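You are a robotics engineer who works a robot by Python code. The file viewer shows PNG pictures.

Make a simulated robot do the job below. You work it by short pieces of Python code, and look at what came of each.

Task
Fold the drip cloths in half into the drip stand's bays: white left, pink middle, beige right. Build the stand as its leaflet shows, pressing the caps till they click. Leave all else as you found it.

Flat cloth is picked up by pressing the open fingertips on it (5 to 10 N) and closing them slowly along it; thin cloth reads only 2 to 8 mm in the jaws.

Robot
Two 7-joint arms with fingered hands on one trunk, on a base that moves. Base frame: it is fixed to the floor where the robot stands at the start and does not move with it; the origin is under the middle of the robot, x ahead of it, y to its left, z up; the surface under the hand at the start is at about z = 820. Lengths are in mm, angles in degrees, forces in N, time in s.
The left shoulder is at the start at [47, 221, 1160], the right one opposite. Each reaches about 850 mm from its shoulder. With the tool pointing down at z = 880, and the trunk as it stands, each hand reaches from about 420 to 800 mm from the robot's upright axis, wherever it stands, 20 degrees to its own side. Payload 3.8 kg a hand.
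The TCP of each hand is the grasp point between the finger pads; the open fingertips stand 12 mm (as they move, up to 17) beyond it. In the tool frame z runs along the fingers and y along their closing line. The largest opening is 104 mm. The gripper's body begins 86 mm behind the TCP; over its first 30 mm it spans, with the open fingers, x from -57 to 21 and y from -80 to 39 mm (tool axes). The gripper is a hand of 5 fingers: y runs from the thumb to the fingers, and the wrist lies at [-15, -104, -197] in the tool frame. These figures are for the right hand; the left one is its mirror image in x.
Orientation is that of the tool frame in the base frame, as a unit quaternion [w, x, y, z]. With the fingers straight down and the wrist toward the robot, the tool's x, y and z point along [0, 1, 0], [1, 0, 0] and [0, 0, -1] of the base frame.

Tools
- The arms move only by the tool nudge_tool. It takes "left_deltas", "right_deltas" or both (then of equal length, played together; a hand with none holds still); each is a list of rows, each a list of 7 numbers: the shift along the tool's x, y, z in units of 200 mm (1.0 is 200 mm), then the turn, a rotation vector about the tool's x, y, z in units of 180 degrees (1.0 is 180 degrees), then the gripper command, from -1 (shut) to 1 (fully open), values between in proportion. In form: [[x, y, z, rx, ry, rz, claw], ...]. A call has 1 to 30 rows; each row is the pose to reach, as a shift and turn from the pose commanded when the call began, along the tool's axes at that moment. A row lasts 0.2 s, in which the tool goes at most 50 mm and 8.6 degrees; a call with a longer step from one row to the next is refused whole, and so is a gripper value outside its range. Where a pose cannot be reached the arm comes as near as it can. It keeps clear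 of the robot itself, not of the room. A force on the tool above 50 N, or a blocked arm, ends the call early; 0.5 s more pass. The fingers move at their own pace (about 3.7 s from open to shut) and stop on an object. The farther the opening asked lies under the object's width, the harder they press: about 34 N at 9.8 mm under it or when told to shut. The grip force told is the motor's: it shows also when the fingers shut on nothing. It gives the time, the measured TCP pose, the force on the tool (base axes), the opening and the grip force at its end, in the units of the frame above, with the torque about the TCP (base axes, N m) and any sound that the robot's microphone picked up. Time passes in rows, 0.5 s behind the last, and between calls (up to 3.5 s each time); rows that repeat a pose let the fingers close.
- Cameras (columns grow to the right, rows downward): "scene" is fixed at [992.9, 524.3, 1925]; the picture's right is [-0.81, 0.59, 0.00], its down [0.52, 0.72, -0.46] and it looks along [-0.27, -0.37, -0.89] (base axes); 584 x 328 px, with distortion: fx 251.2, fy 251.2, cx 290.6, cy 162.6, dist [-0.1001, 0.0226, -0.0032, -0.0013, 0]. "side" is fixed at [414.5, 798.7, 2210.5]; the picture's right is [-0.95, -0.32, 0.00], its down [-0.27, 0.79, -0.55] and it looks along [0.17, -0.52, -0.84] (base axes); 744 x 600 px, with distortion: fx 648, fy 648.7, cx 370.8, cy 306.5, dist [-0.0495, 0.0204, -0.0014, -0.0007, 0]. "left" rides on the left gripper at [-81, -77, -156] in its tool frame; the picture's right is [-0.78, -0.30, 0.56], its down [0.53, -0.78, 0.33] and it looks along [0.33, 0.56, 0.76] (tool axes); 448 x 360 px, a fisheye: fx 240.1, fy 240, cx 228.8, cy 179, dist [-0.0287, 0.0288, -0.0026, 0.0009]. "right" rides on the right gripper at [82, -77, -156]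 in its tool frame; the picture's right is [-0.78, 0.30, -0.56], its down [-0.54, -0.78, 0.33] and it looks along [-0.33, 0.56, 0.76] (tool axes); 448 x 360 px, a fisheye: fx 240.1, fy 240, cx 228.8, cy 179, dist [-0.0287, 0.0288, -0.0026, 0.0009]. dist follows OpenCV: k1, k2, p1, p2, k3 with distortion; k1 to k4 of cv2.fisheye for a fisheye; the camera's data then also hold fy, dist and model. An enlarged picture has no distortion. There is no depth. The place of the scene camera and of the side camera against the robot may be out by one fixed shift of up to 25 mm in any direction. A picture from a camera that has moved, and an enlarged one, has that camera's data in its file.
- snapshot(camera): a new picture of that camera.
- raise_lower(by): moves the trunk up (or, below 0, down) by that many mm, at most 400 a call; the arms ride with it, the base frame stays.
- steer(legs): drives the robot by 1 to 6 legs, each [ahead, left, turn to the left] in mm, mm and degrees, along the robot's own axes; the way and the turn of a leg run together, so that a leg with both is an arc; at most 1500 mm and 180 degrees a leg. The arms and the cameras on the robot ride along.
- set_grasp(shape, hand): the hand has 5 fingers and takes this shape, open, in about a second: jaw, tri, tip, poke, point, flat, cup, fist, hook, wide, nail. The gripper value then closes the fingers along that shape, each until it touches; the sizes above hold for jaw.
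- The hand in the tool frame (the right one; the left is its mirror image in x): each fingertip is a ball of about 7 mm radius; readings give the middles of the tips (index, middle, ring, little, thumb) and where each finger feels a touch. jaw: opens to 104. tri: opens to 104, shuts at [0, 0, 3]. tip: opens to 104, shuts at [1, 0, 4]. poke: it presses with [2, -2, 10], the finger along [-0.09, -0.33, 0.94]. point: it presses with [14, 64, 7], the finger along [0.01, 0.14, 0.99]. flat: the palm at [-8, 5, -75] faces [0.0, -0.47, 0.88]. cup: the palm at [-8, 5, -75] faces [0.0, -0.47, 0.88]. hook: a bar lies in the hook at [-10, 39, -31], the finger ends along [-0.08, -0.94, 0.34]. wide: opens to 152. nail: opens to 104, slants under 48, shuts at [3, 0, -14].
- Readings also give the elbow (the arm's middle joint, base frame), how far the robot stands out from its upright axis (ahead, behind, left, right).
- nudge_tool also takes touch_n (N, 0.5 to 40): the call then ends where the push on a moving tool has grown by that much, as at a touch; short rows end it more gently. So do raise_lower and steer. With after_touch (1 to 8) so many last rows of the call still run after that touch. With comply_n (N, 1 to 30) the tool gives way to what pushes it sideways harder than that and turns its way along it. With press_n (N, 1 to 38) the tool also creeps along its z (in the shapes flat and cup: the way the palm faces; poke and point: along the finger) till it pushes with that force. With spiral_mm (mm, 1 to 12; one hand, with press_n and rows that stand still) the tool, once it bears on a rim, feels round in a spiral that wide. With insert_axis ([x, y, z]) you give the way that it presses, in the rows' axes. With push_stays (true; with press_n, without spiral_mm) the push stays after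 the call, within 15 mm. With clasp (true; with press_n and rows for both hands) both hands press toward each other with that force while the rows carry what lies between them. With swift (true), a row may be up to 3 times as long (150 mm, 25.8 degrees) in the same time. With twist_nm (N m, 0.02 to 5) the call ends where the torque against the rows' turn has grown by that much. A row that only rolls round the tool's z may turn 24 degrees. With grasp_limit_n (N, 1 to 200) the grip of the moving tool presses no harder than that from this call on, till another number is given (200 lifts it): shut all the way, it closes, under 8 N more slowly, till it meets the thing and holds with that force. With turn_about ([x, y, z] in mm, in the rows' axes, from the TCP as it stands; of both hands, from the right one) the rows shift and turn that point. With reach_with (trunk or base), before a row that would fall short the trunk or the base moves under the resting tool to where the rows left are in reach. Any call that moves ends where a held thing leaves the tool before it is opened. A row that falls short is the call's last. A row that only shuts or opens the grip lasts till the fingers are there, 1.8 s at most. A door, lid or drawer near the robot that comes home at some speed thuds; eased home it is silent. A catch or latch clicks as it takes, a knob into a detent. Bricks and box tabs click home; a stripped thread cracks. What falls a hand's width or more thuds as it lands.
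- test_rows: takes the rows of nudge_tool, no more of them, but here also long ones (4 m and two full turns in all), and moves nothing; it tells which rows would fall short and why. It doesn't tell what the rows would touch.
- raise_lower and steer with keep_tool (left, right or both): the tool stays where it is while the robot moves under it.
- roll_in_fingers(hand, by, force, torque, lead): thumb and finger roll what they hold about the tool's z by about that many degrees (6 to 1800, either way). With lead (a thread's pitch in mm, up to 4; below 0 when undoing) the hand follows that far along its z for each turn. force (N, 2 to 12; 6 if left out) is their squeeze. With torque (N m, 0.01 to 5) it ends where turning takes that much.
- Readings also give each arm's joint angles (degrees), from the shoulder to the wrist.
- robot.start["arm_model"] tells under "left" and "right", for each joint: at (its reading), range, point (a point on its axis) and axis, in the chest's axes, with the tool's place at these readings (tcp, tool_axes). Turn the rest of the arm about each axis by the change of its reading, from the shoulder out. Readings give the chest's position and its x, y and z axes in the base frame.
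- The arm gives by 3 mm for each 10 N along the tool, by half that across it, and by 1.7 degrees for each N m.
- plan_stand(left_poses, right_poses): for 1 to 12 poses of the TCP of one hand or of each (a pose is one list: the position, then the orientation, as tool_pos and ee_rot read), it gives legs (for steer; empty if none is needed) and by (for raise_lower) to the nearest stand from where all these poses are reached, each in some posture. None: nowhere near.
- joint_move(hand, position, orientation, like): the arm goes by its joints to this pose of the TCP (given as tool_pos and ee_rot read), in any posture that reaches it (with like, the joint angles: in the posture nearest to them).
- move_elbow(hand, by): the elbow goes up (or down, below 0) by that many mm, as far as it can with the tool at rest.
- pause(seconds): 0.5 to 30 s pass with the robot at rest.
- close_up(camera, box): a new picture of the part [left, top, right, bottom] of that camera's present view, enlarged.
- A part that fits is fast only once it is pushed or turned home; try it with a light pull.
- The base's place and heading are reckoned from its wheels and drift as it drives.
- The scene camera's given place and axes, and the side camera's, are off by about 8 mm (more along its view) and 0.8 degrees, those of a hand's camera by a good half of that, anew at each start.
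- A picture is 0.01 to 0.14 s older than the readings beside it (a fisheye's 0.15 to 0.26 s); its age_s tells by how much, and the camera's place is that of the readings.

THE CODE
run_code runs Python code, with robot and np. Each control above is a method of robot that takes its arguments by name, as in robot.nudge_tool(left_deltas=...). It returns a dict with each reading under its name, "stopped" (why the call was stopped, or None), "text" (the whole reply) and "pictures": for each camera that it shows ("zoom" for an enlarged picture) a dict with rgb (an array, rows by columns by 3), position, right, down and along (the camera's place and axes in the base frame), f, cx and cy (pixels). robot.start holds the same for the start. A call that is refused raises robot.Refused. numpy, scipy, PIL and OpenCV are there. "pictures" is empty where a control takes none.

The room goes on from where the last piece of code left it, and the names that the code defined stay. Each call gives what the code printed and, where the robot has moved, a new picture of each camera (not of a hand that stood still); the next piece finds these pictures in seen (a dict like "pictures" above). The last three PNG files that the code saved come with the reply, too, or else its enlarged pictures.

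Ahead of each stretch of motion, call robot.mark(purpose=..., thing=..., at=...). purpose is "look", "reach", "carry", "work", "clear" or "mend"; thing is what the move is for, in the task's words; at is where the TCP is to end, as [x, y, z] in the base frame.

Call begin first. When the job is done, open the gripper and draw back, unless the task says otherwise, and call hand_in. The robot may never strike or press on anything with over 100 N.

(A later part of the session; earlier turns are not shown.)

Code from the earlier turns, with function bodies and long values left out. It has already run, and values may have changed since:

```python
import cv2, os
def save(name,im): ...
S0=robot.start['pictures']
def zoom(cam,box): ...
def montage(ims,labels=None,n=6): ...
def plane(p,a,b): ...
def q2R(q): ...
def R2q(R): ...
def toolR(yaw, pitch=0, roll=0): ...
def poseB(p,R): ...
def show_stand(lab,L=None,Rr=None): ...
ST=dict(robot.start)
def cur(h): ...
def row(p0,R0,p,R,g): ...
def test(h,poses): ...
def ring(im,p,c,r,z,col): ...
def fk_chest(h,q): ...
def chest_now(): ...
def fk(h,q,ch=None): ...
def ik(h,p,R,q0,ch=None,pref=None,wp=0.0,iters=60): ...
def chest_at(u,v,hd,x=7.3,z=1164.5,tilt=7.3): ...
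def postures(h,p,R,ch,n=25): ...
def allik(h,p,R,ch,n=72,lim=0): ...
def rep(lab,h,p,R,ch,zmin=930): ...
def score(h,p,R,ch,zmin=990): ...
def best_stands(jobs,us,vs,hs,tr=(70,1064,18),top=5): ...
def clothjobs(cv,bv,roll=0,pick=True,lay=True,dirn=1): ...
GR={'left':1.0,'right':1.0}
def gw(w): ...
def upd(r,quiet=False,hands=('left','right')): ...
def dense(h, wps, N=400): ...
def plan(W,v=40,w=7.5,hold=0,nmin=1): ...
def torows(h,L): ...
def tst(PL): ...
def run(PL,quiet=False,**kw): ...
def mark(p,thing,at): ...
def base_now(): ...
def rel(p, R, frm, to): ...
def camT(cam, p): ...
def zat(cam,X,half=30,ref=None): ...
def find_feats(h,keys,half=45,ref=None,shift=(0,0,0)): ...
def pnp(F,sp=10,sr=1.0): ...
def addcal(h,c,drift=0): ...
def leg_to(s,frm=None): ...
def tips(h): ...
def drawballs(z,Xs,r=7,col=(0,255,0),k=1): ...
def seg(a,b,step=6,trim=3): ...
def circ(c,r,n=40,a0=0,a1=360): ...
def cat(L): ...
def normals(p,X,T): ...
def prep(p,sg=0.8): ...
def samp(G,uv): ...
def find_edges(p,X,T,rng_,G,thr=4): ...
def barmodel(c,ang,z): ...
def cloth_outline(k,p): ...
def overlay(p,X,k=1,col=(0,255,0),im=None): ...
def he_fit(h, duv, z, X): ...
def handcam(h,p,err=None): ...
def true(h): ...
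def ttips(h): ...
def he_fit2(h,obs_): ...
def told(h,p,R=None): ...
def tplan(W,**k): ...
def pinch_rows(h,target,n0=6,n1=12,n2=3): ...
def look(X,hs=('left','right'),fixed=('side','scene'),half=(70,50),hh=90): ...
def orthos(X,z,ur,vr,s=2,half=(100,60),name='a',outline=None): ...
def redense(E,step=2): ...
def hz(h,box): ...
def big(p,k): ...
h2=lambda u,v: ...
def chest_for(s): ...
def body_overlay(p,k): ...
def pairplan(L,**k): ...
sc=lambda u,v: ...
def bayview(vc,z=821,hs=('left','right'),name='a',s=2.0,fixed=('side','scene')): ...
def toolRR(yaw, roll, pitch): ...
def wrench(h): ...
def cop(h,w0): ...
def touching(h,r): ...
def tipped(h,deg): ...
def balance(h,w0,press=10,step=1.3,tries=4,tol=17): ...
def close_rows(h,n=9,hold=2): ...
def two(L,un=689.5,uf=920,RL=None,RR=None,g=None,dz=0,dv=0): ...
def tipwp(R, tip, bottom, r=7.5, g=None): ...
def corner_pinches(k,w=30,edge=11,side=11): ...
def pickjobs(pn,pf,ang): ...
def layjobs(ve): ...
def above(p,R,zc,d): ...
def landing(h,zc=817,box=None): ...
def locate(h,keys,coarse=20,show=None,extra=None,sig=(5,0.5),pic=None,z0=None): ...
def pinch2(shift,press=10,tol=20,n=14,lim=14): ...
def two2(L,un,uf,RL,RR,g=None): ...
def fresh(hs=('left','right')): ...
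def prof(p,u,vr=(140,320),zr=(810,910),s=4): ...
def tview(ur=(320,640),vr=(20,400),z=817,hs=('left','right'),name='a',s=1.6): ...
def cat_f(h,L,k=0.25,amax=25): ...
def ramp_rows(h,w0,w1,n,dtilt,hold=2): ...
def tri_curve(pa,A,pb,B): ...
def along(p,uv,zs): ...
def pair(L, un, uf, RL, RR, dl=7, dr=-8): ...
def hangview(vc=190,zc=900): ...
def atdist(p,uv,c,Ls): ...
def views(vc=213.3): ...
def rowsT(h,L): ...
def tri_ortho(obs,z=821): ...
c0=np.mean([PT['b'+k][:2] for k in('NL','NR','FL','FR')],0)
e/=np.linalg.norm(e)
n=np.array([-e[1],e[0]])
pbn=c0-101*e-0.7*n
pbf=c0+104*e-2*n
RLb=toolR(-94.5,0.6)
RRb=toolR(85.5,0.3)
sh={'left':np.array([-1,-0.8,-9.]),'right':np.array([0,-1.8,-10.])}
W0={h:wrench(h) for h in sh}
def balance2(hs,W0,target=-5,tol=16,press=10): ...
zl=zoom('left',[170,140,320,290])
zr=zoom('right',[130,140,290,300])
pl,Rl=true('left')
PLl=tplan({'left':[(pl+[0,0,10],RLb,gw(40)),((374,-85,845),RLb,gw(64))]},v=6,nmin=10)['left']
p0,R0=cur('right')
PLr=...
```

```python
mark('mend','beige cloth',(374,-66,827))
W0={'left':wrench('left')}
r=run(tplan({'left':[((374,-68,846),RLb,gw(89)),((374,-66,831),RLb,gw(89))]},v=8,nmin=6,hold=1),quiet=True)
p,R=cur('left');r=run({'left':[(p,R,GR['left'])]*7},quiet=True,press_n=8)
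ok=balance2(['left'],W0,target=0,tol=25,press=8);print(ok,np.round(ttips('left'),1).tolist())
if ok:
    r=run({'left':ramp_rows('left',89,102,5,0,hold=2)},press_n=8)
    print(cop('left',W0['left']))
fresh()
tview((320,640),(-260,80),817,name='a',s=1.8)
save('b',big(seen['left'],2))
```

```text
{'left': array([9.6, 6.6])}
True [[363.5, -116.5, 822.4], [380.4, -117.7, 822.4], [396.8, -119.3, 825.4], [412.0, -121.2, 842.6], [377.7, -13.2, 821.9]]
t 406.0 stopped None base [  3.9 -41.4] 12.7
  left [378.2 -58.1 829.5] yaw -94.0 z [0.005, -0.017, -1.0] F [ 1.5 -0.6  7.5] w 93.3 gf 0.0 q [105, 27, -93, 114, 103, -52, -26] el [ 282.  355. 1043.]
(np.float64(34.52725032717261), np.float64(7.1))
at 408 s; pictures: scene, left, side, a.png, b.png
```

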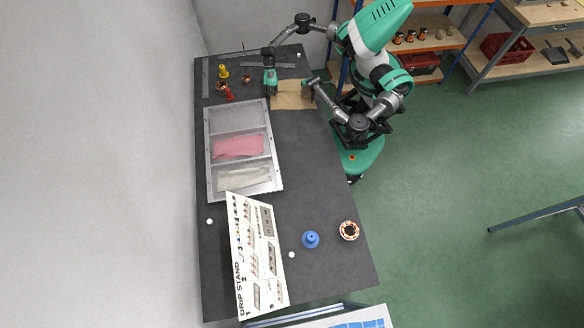

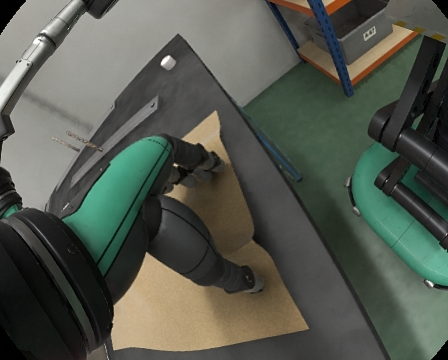

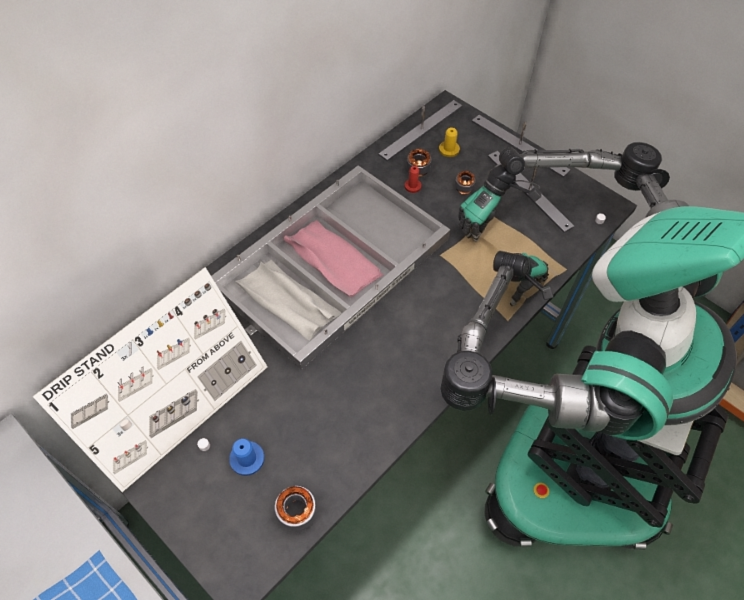

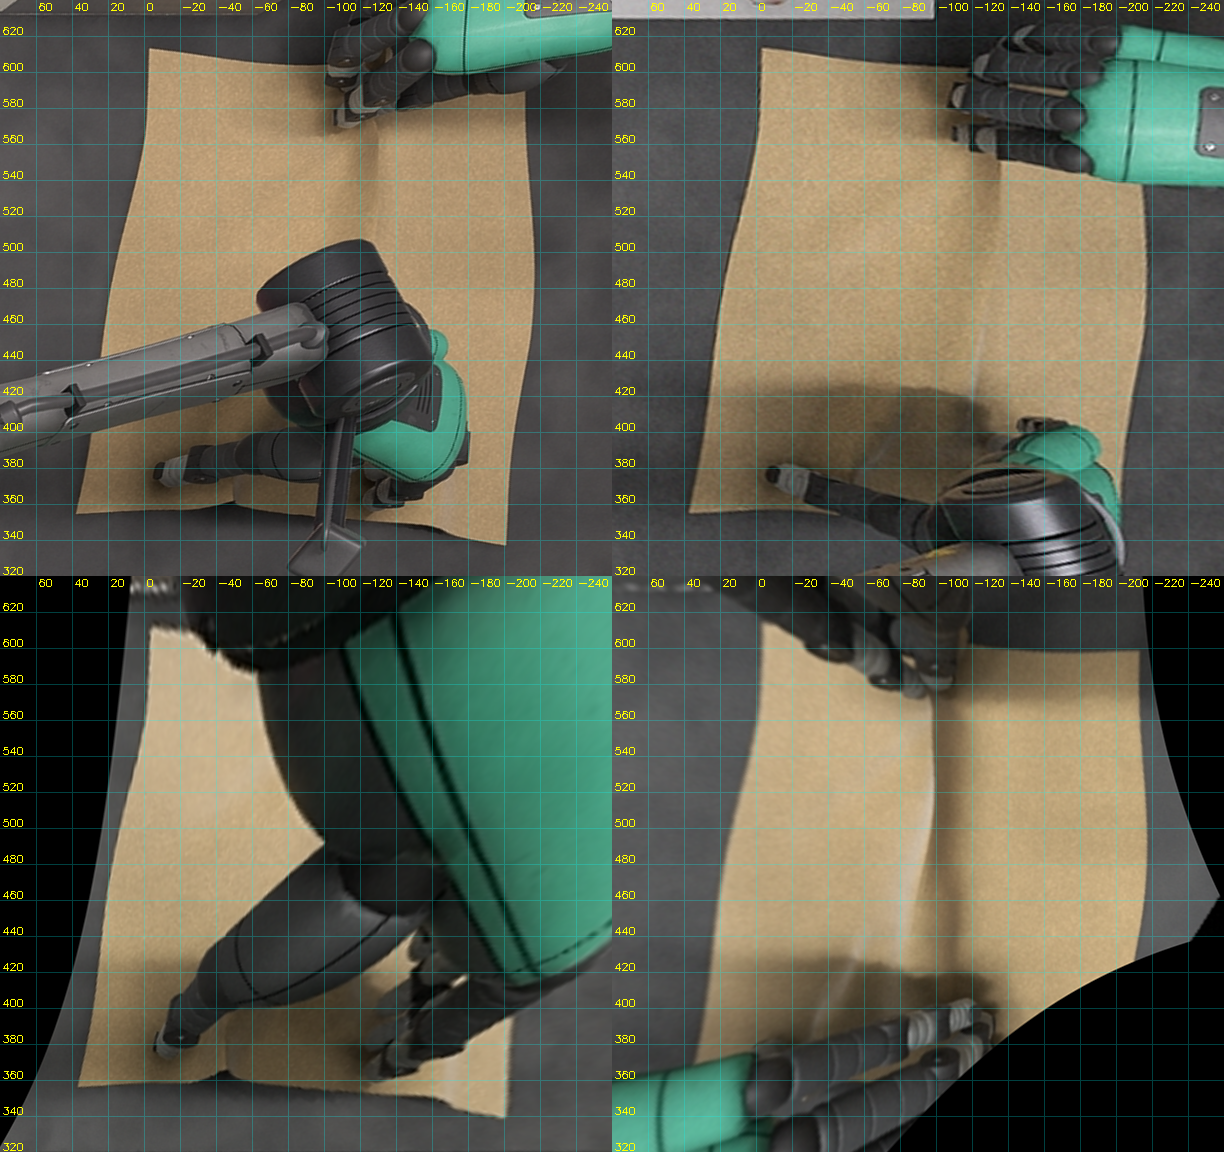

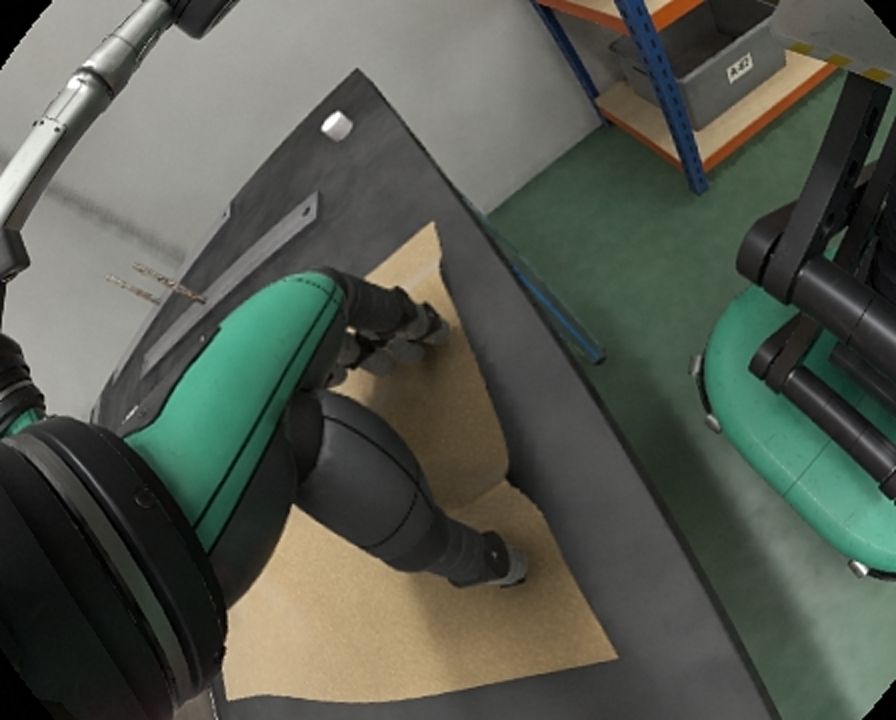

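```python
mark('reach','beige cloth',(381,-83,827))
pl,Rl=true('left')
r=run(tplan({'left':[(pl+[0,0,12],RLb,gw(92)),((381,-82,843),RLb,gw(66)),((381,-83,838),RLb,gw(62)),((381,-83,831),RLb,gw(62))]},v=7,nmin=9,hold=1),quiet=True)
W0={'left':wrench('left')};print(W0)
p,R=cur('left');r=run({'left':[(p,R,GR['left'])]*7},quiet=True,press_n=10)
ok=balance2(['left'],W0,target=-7,tol=11,press=10);print(ok,np.round(ttips('left'),1).tolist())
fresh()
tview((320,640),(-260,80),817,name='a',s=1.8)
save('b',big(seen['left'],2))
```

```text
{'left': array([ 0.6,  0.7,  0.8, -0. ,  0.1, -0. ])}
{'left': array([9.2, 9. ])}
{'left': array([-0.2,  9.2])}
True [[371.4, -119.9, 823.0], [388.5, -121.5, 823.3], [403.8, -122.3, 827.6], [419.7, -126.6, 838.8], [383.7, -44.2, 823.5]]
at 414 s; pictures: scene, left, side, a.png, b.png
```

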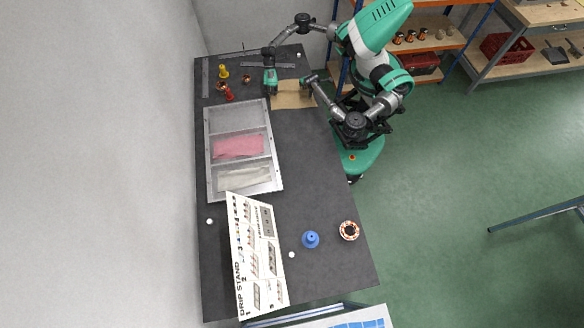

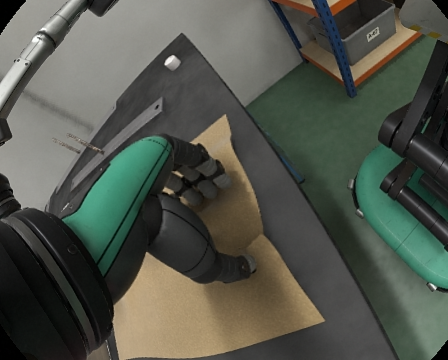

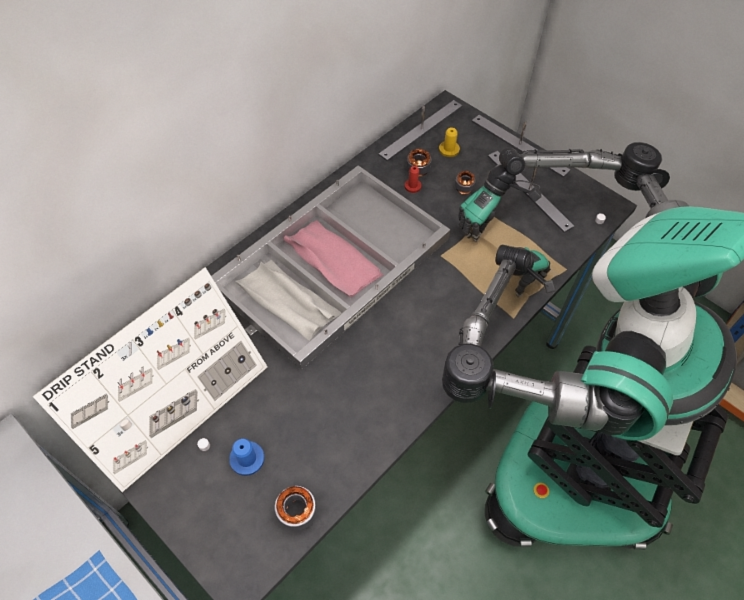

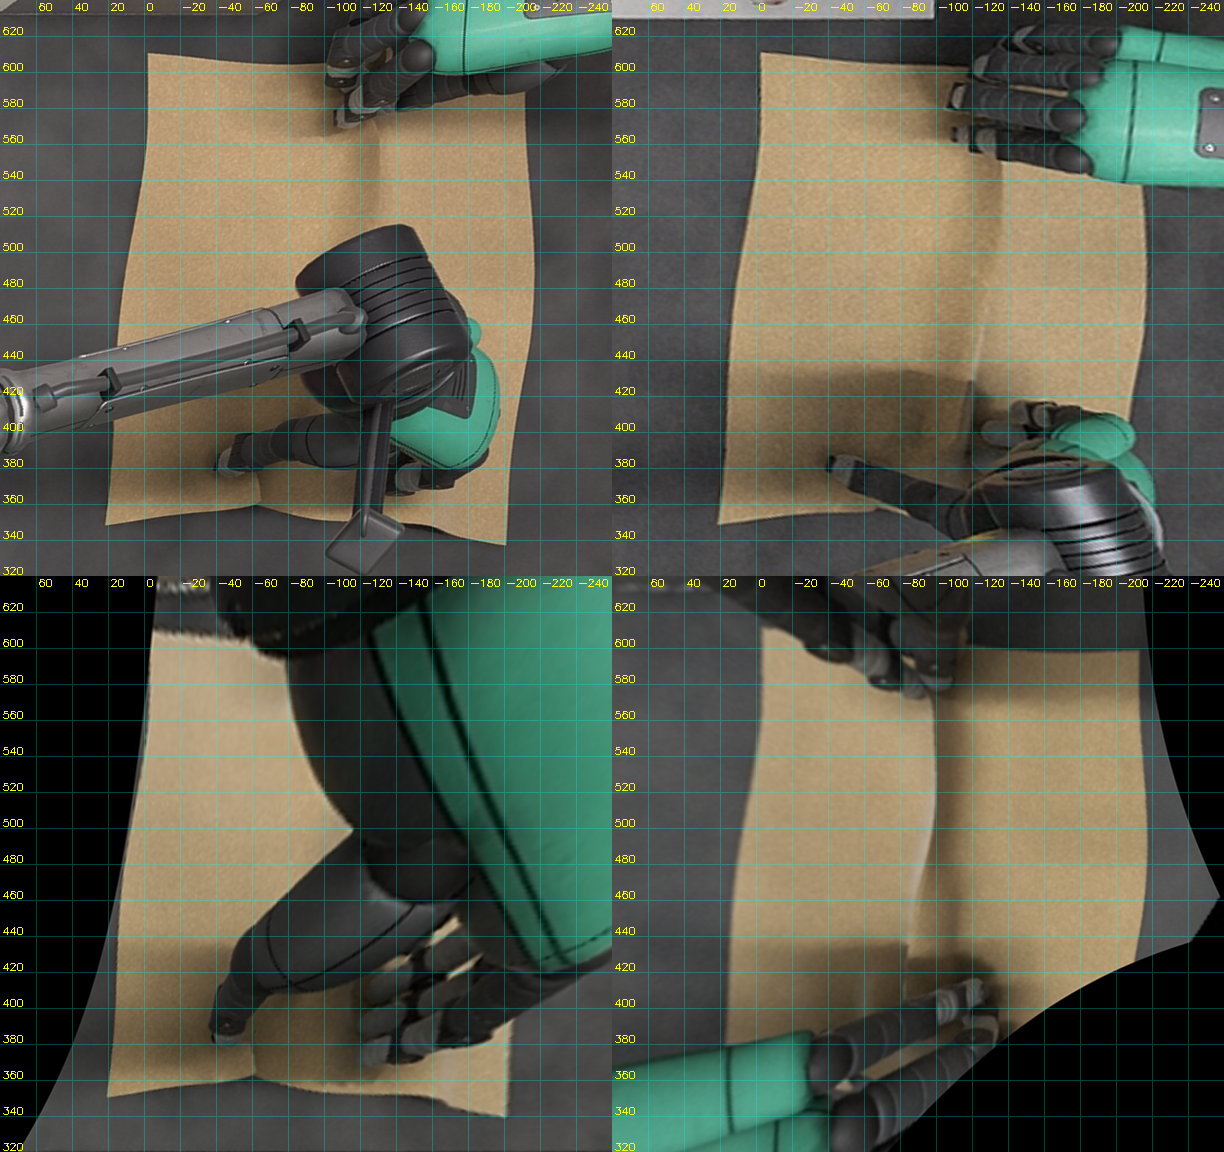

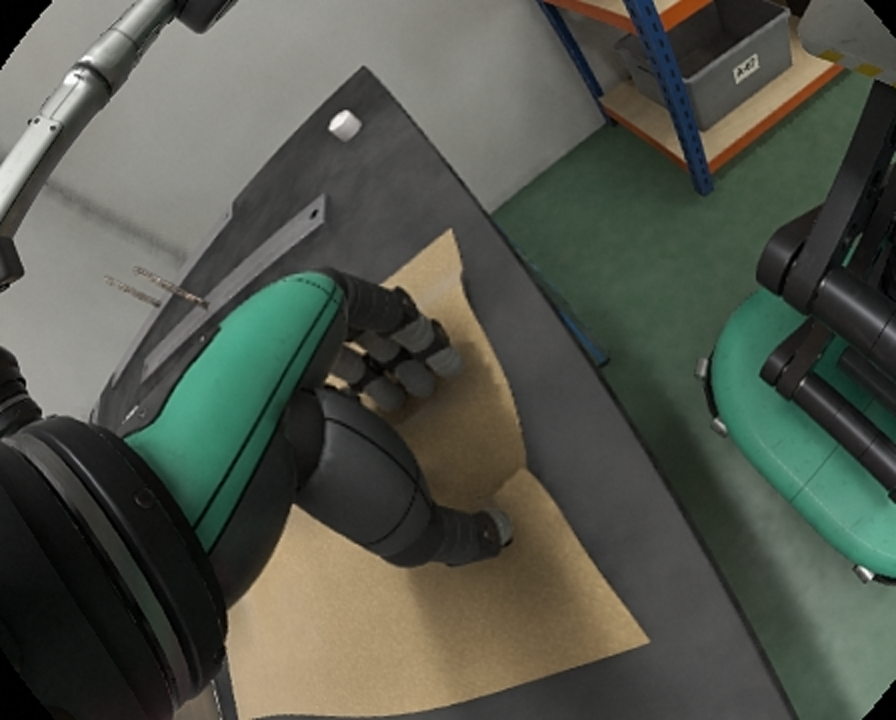

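```python
X=np.array((385,-82,828.))
z1=zat('right',X,45);z2=zat('left',X,70);z3=zat('scene',X,22,S0['scene']);z4=zat('side',X,50,S0['side'])
ims=[cv2.resize(z['rgb'],(700,int(700*z['rgb'].shape[0]/z['rgb'].shape[1]))) for z in (z1,z2,z3,z4)]
def enh(im,g=0.6): 
    x=im.astype(float)/255;x=x**g;lo,hi=np.percentile(x,2),np.percentile(x,99.5);return (np.clip((x-lo)/(hi-lo),0,1)*255).astype(np.uint8)
def pad(im,H,W):
    o=np.zeros((H,W,3),np.uint8);h,w=min(H,im.shape[0]),min(W,im.shape[1]);o[:h,:w]=im[:h,:w];return o
def grid(ims,n=2):
    H=max(i.shape[0] for i in ims);W=max(i.shape[1] for i in ims);ims=[pad(i,H,W) for i in ims]
    while len(ims)%n: ims.append(np.zeros((H,W,3),np.uint8))
    return np.vstack([np.hstack(ims[i:i+n]) for i in range(0,len(ims),n)])
save('a',grid([enh(i) for i in ims]))
```

```text
at 414 s; pictures: a.png
```

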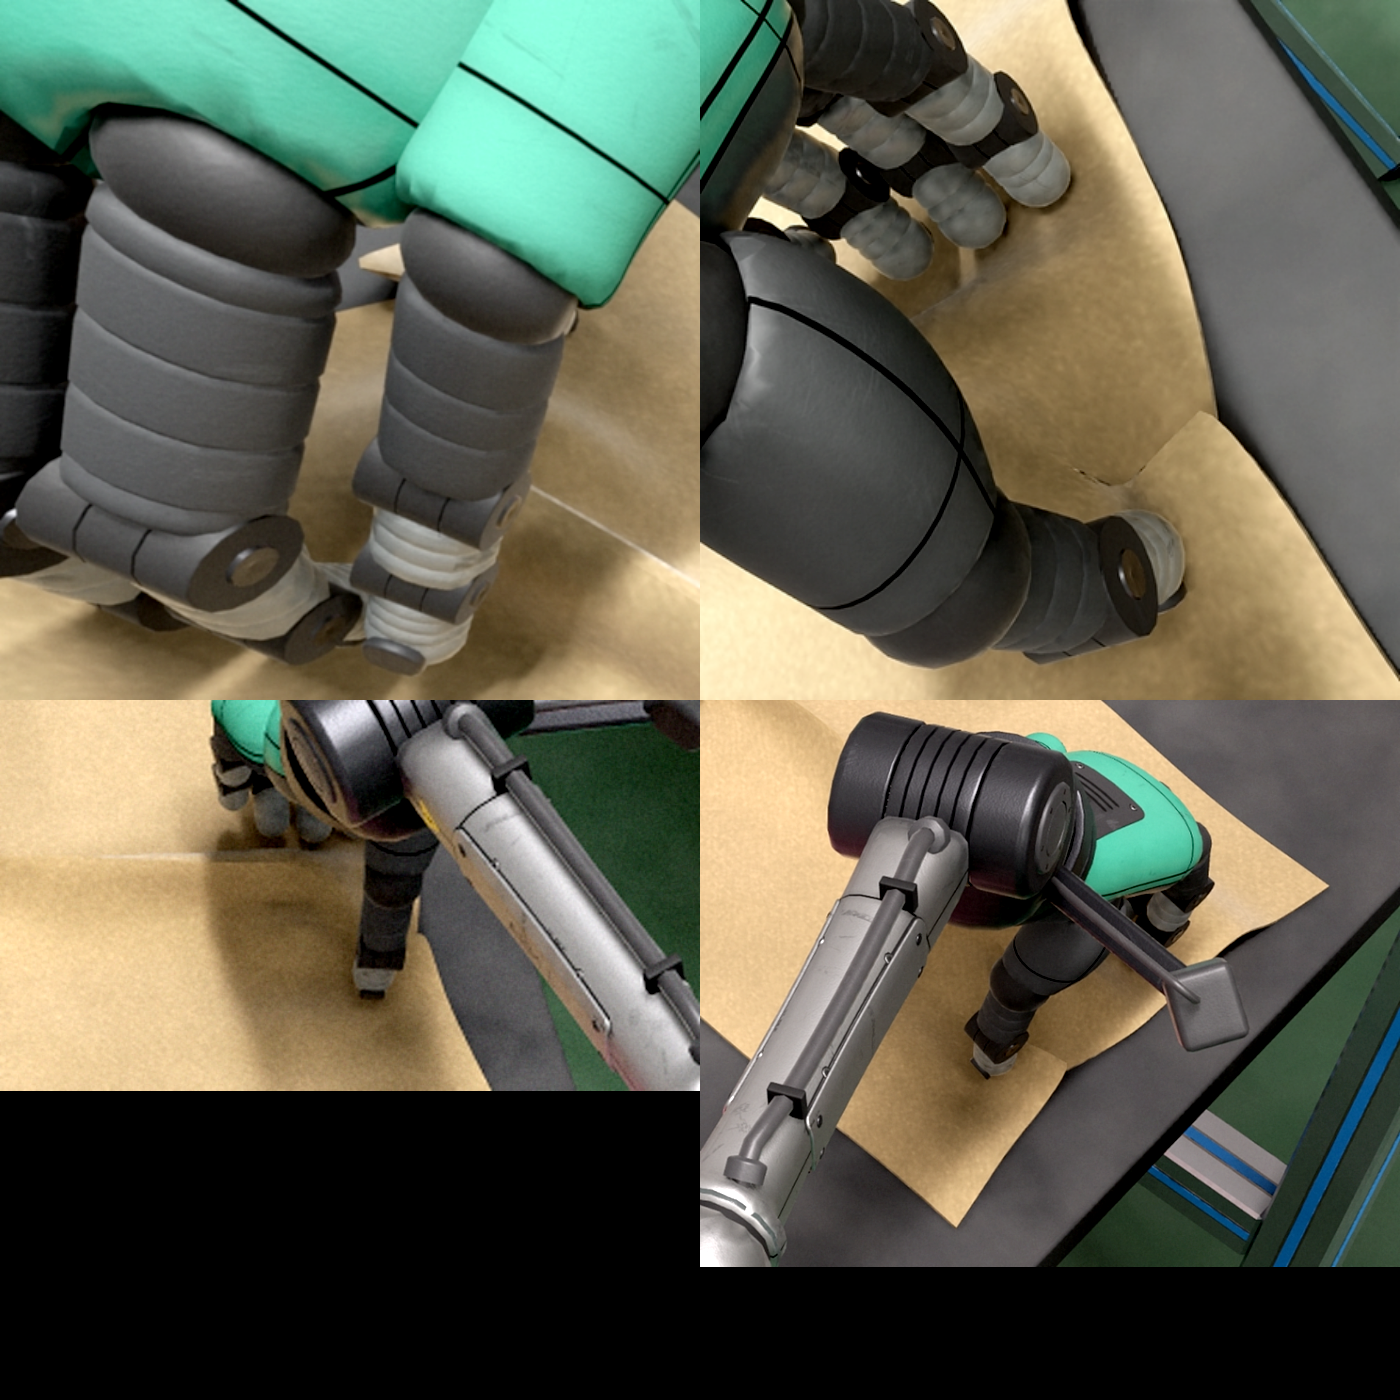

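```python
mark('mend','beige cloth',(381,-72,850))
p,R=cur('left');N=9
rows=[(p+np.array([n[0],n[1],0])*12*k/N,R,gw(62+25*k/N)) for k in range(1,N+1)];rows+=[rows[-1]]*2
r=run({'left':rows},press_n=7)
print(cop('left',W0['left']),np.round(ttips('left'),1).tolist())
fresh()
tview((320,640),(-260,80),817,name='a',s=1.8)
z2=zat('left',X,70);save('b',enh(z2['rgb']))
```

```text
t 417.1 stopped None base [  3.8 -41.3] 12.7
  left [385.6 -62.3 829.8] yaw -93.8 z [0.002, -0.012, -1.0] F [-0.1  1.6  7.7] w 84.4 gf 1.2 q [104, 26, -92, 112, 103, -53, -26] el [ 286.  349. 1039.]
(np.float64(4.2358996530503426), np.float64(6.9)) [[372.4, -118.0, 822.5], [389.0, -120.3, 823.2], [405.0, -117.6, 825.9], [420.5, -118.1, 839.0], [385.4, -21.1, 822.3]]
at 417 s; pictures: scene, left, side, a.png, b.png
```

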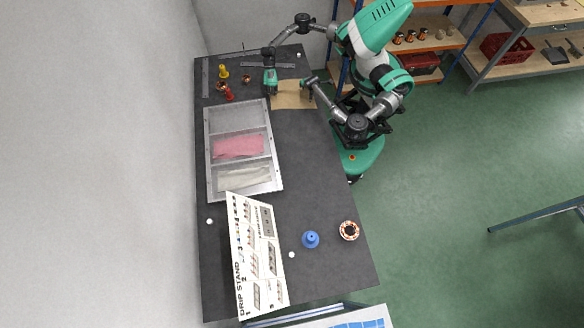

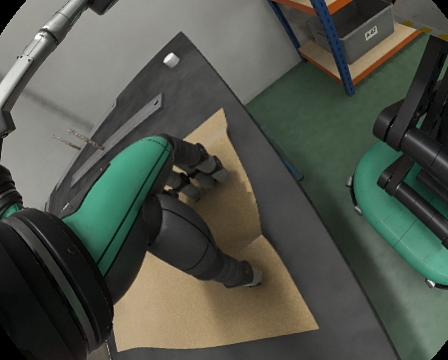

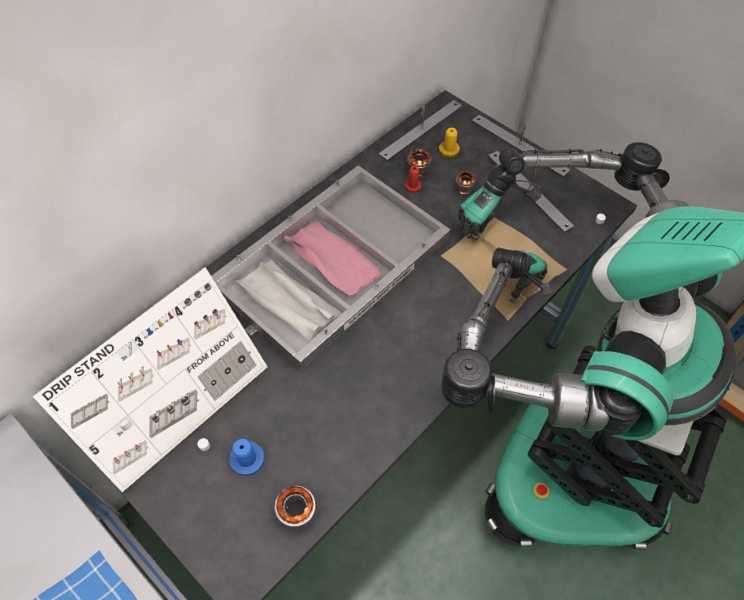

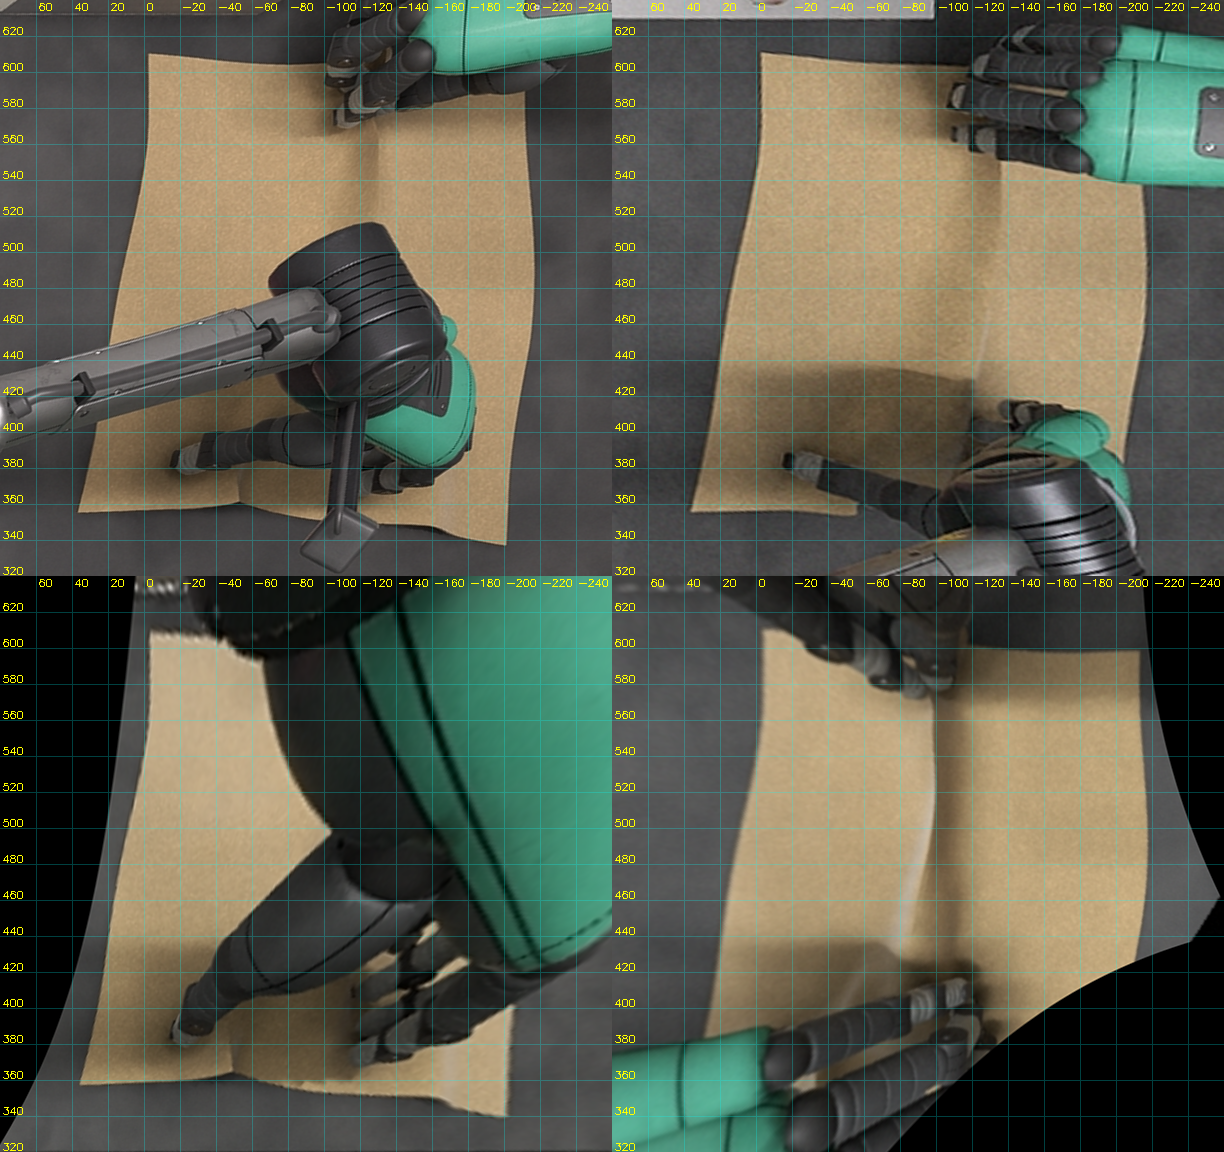

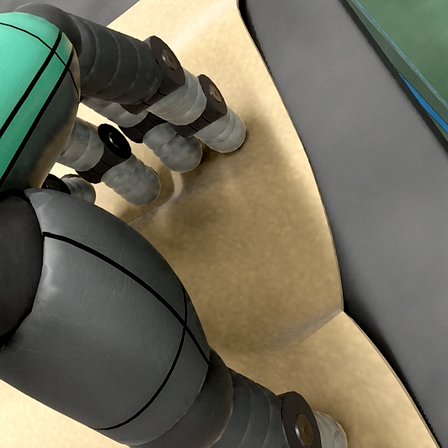

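```python
p,R=cur('left');N=4
rows=[(p+np.array([n[0],n[1],0])*5*k/N,R,gw(87+10*k/N)) for k in range(1,N+1)];rows+=[rows[-1]]*2
r=run({'left':rows},press_n=7)
print(cop('left',W0['left']),np.round(ttips('left'),1).tolist())
pl,Rl=true('left')
r=run(tplan({'left':[(pl+[0,0,22],Rl,None),((386,-82,856),RLb,gw(60))]},v=7,nmin=8,hold=1))
fresh()
tview((320,640),(-260,80),817,name='a',s=1.8)
z2=zat('left',X,70);save('b',enh(z2['rgb']))
```

```text
t 418.8 stopped None base [  3.8 -41.3] 12.7
  left [386.  -56.5 829.5] yaw -93.9 z [0.002, -0.02, -1.0] F [-0.2  3.3  6.7] w 100.3 gf 0.1 q [103, 27, -92, 112, 103, -53, -27] el [ 283.  355. 1037.]
(np.float64(4.67710808010111), np.float64(5.9)) [[371.7, -119.8, 823.6], [388.8, -123.4, 822.6], [406.2, -123.0, 825.9], [419.9, -118.5, 842.6], [386.7, -6.4, 823.1]]
t 421.1 stopped None base [  3.9 -41.4] 12.7
  left [390.4 -74.5 856.4] yaw -93.9 z [0.0, -0.002, -1.0] F [0.3 0.6 0.2] w 54.9 gf 0.0 q [106, 23, -89, 110, 105, -56, -24] el [ 293.  336. 1049.]
at 421 s; pictures: scene, left, side, a.png, b.png
```

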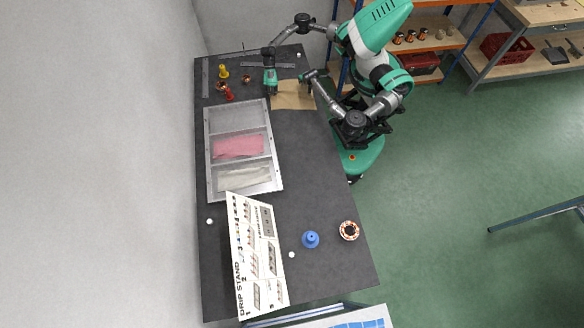

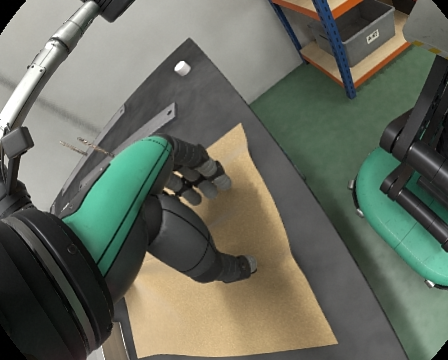

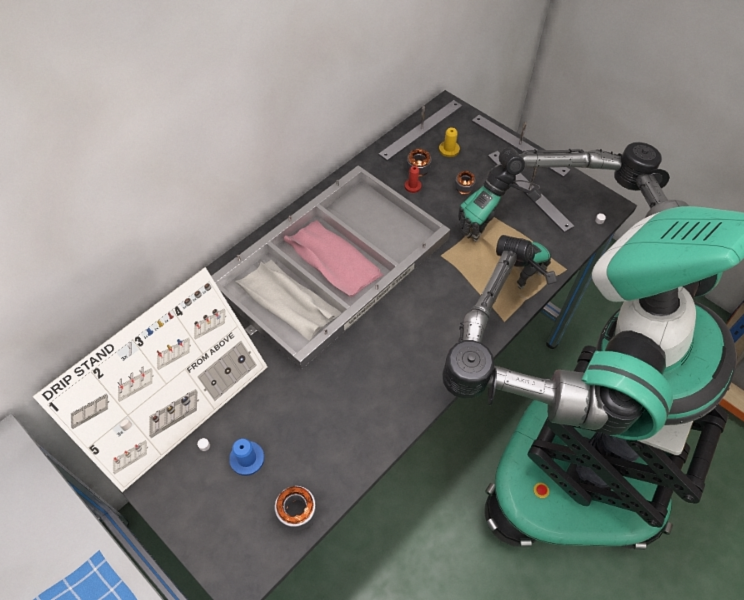

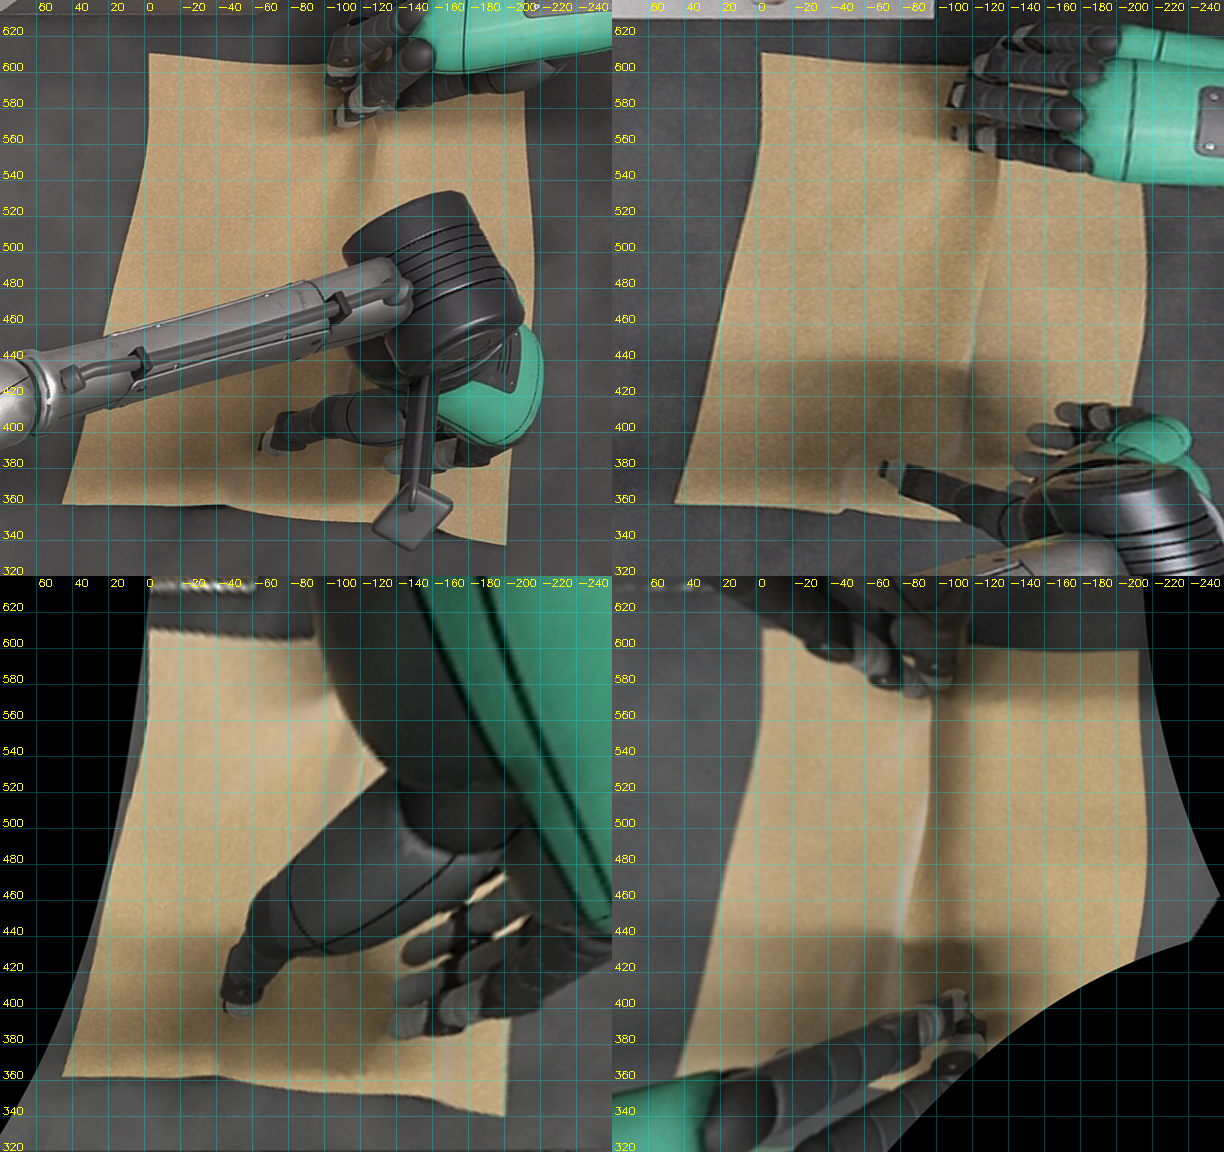

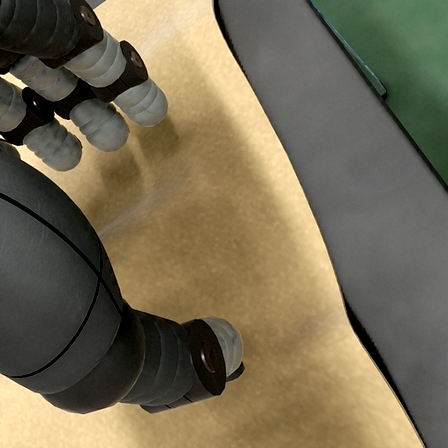

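```python
mark('reach','beige cloth',(386,-85,827))
r=run(tplan({'left':[((386,-85,845),RLb,gw(63)),((386,-85,831),RLb,gw(63))]},v=7,nmin=5,hold=1),quiet=True)
W0={'left':wrench('left')};print(W0)
p,R=cur('left');r=run({'left':[(*tipped('left',0.4),GR['left'])]*7},quiet=True,press_n=10)
ok=balance2(['left'],W0,target=-5,tol=12,press=10);print(ok,np.round(ttips('left'),1).tolist())
if ok:
    r=run({'left':ramp_rows('left',63,40,6,0.4,hold=1)},press_n=10);print(cop('left',W0['left']),np.round(ttips('left'),1).tolist())
fresh()
tview((320,640),(-260,80),817,name='a',s=1.8)
z2=zat('left',X,70);save('b',enh(z2['rgb']))
```

```text
{'left': array([-0.1,  0.5,  0.8,  0. , -0. ,  0. ])}
{'left': array([-36.2,   7.3])}
{'left': array([9.4, 9.1])}
{'left': array([-12.5,   8.7])}
True [[375.9, -123.6, 823.7], [393.8, -124.7, 822.9], [409.3, -125.5, 826.7], [425.4, -128.7, 839.6], [387.8, -46.7, 822.8]]
t 428.5 stopped None base [  3.8 -41.4] 12.7
  left [389.  -78.9 830.3] yaw -93.8 z [0.002, -0.022, -1.0] F [-0.7 -2.4 11.9] w 39.3 gf 0.1 q [103, 23, -92, 110, 102, -52, -25] el [ 293.  336. 1037.]
  >> left_touch: [-, -, -, -, [-4.3, -27.4, 12.4]]
(np.float64(-6.304779829048834), np.float64(11.1)) [[376.6, -114.6, 822.5], [394.1, -114.8, 822.9], [410.1, -117.8, 827.3], [426.0, -119.3, 839.0], [386.6, -63.6, 823.1]]
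at 429 s; pictures: scene, left, side, a.png, b.png
```

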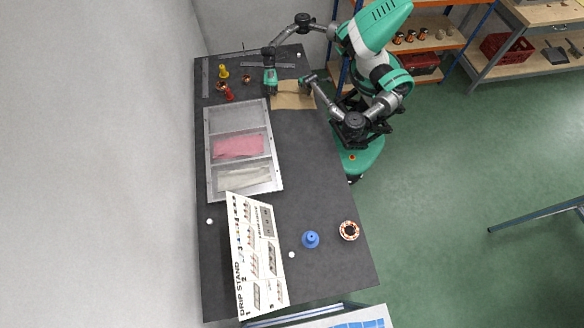

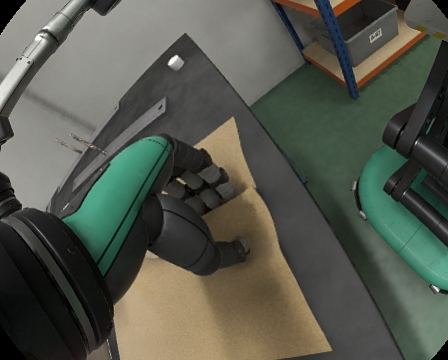

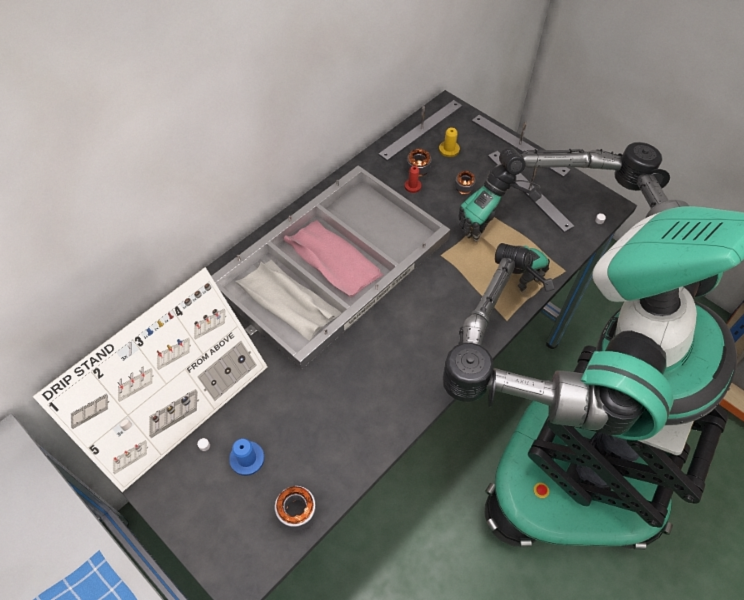

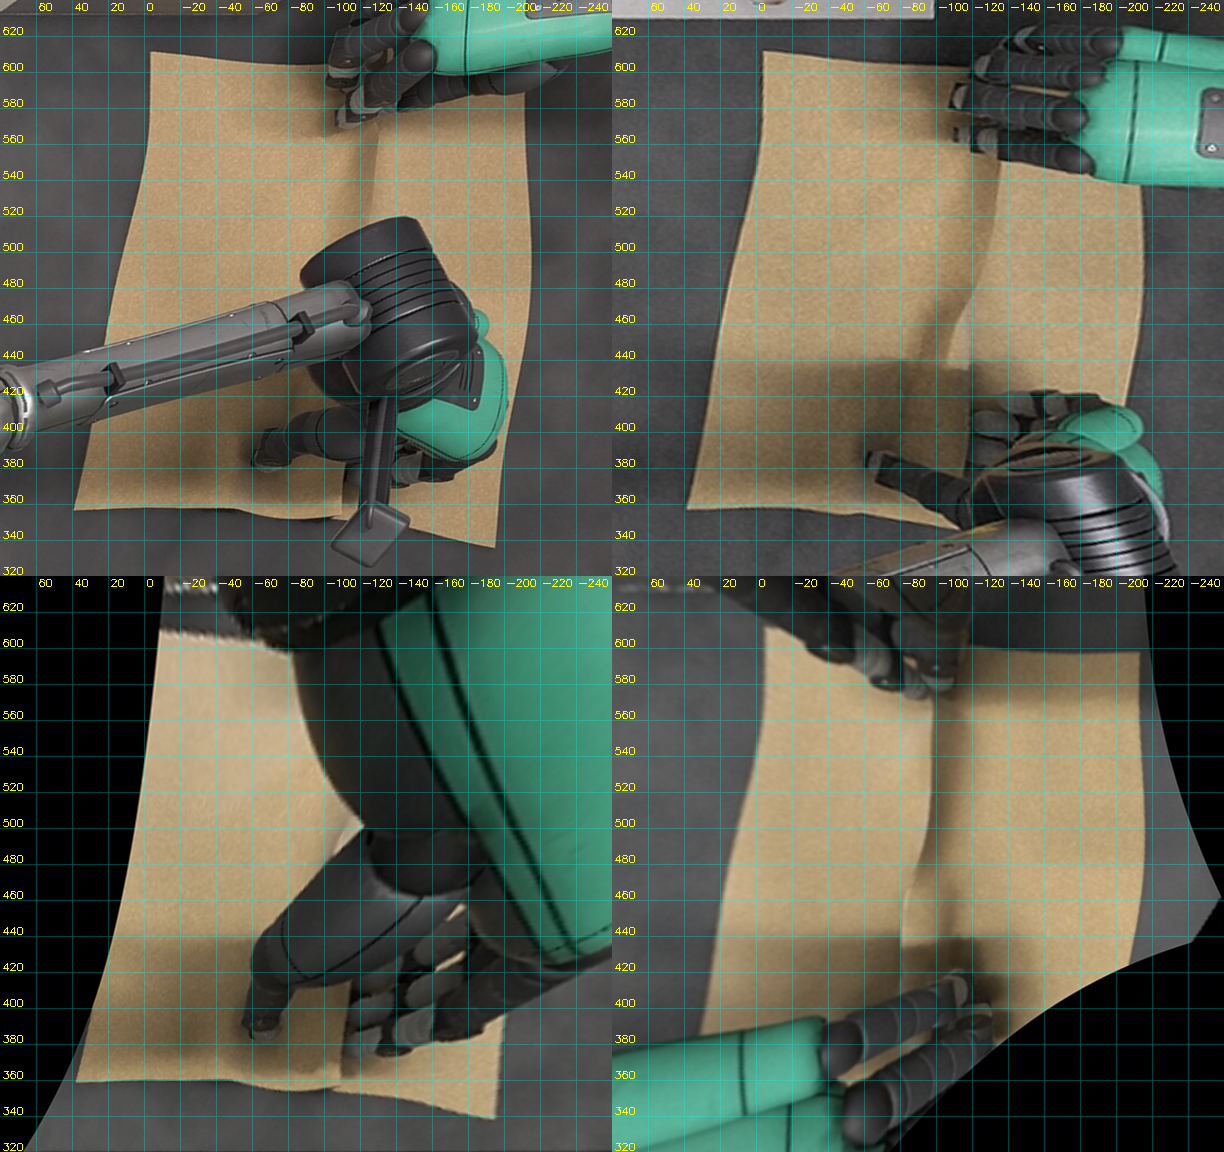

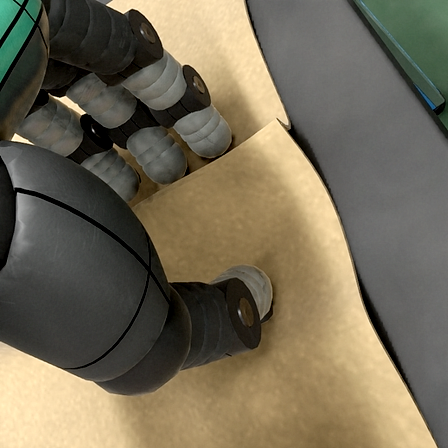

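```python
r=run({'left':ramp_rows('left',40,0,10,1.5,hold=2)},press_n=10,grasp_limit_n=25);print(cop('left',W0['left']),np.round(ttips('left'),1).tolist())
fresh()
tview((320,640),(-260,80),817,name='a',s=1.8)
z2=zat('left',X,70);save('b',enh(z2['rgb']))
```

```text
t 431.4 stopped None base [  3.9 -41.4] 12.7
  left [390.8 -77.4 830.1] yaw -93.9 z [-0.001, -0.049, -0.999] F [ 3.6 -0.8 11.1] w 7.0 gf 25.5 q [102, 24, -91, 110, 103, -52, -27] el [ 290.  341. 1032.]
(np.float64(10.792979330327698), np.float64(10.299999999999999)) [[379.0, -99.1, 822.5], [396.6, -95.9, 824.9], [413.4, -95.7, 826.4], [429.4, -96.4, 838.9], [384.4, -88.4, 828.9]]
at 431 s; pictures: scene, left, side, a.png, b.png
```

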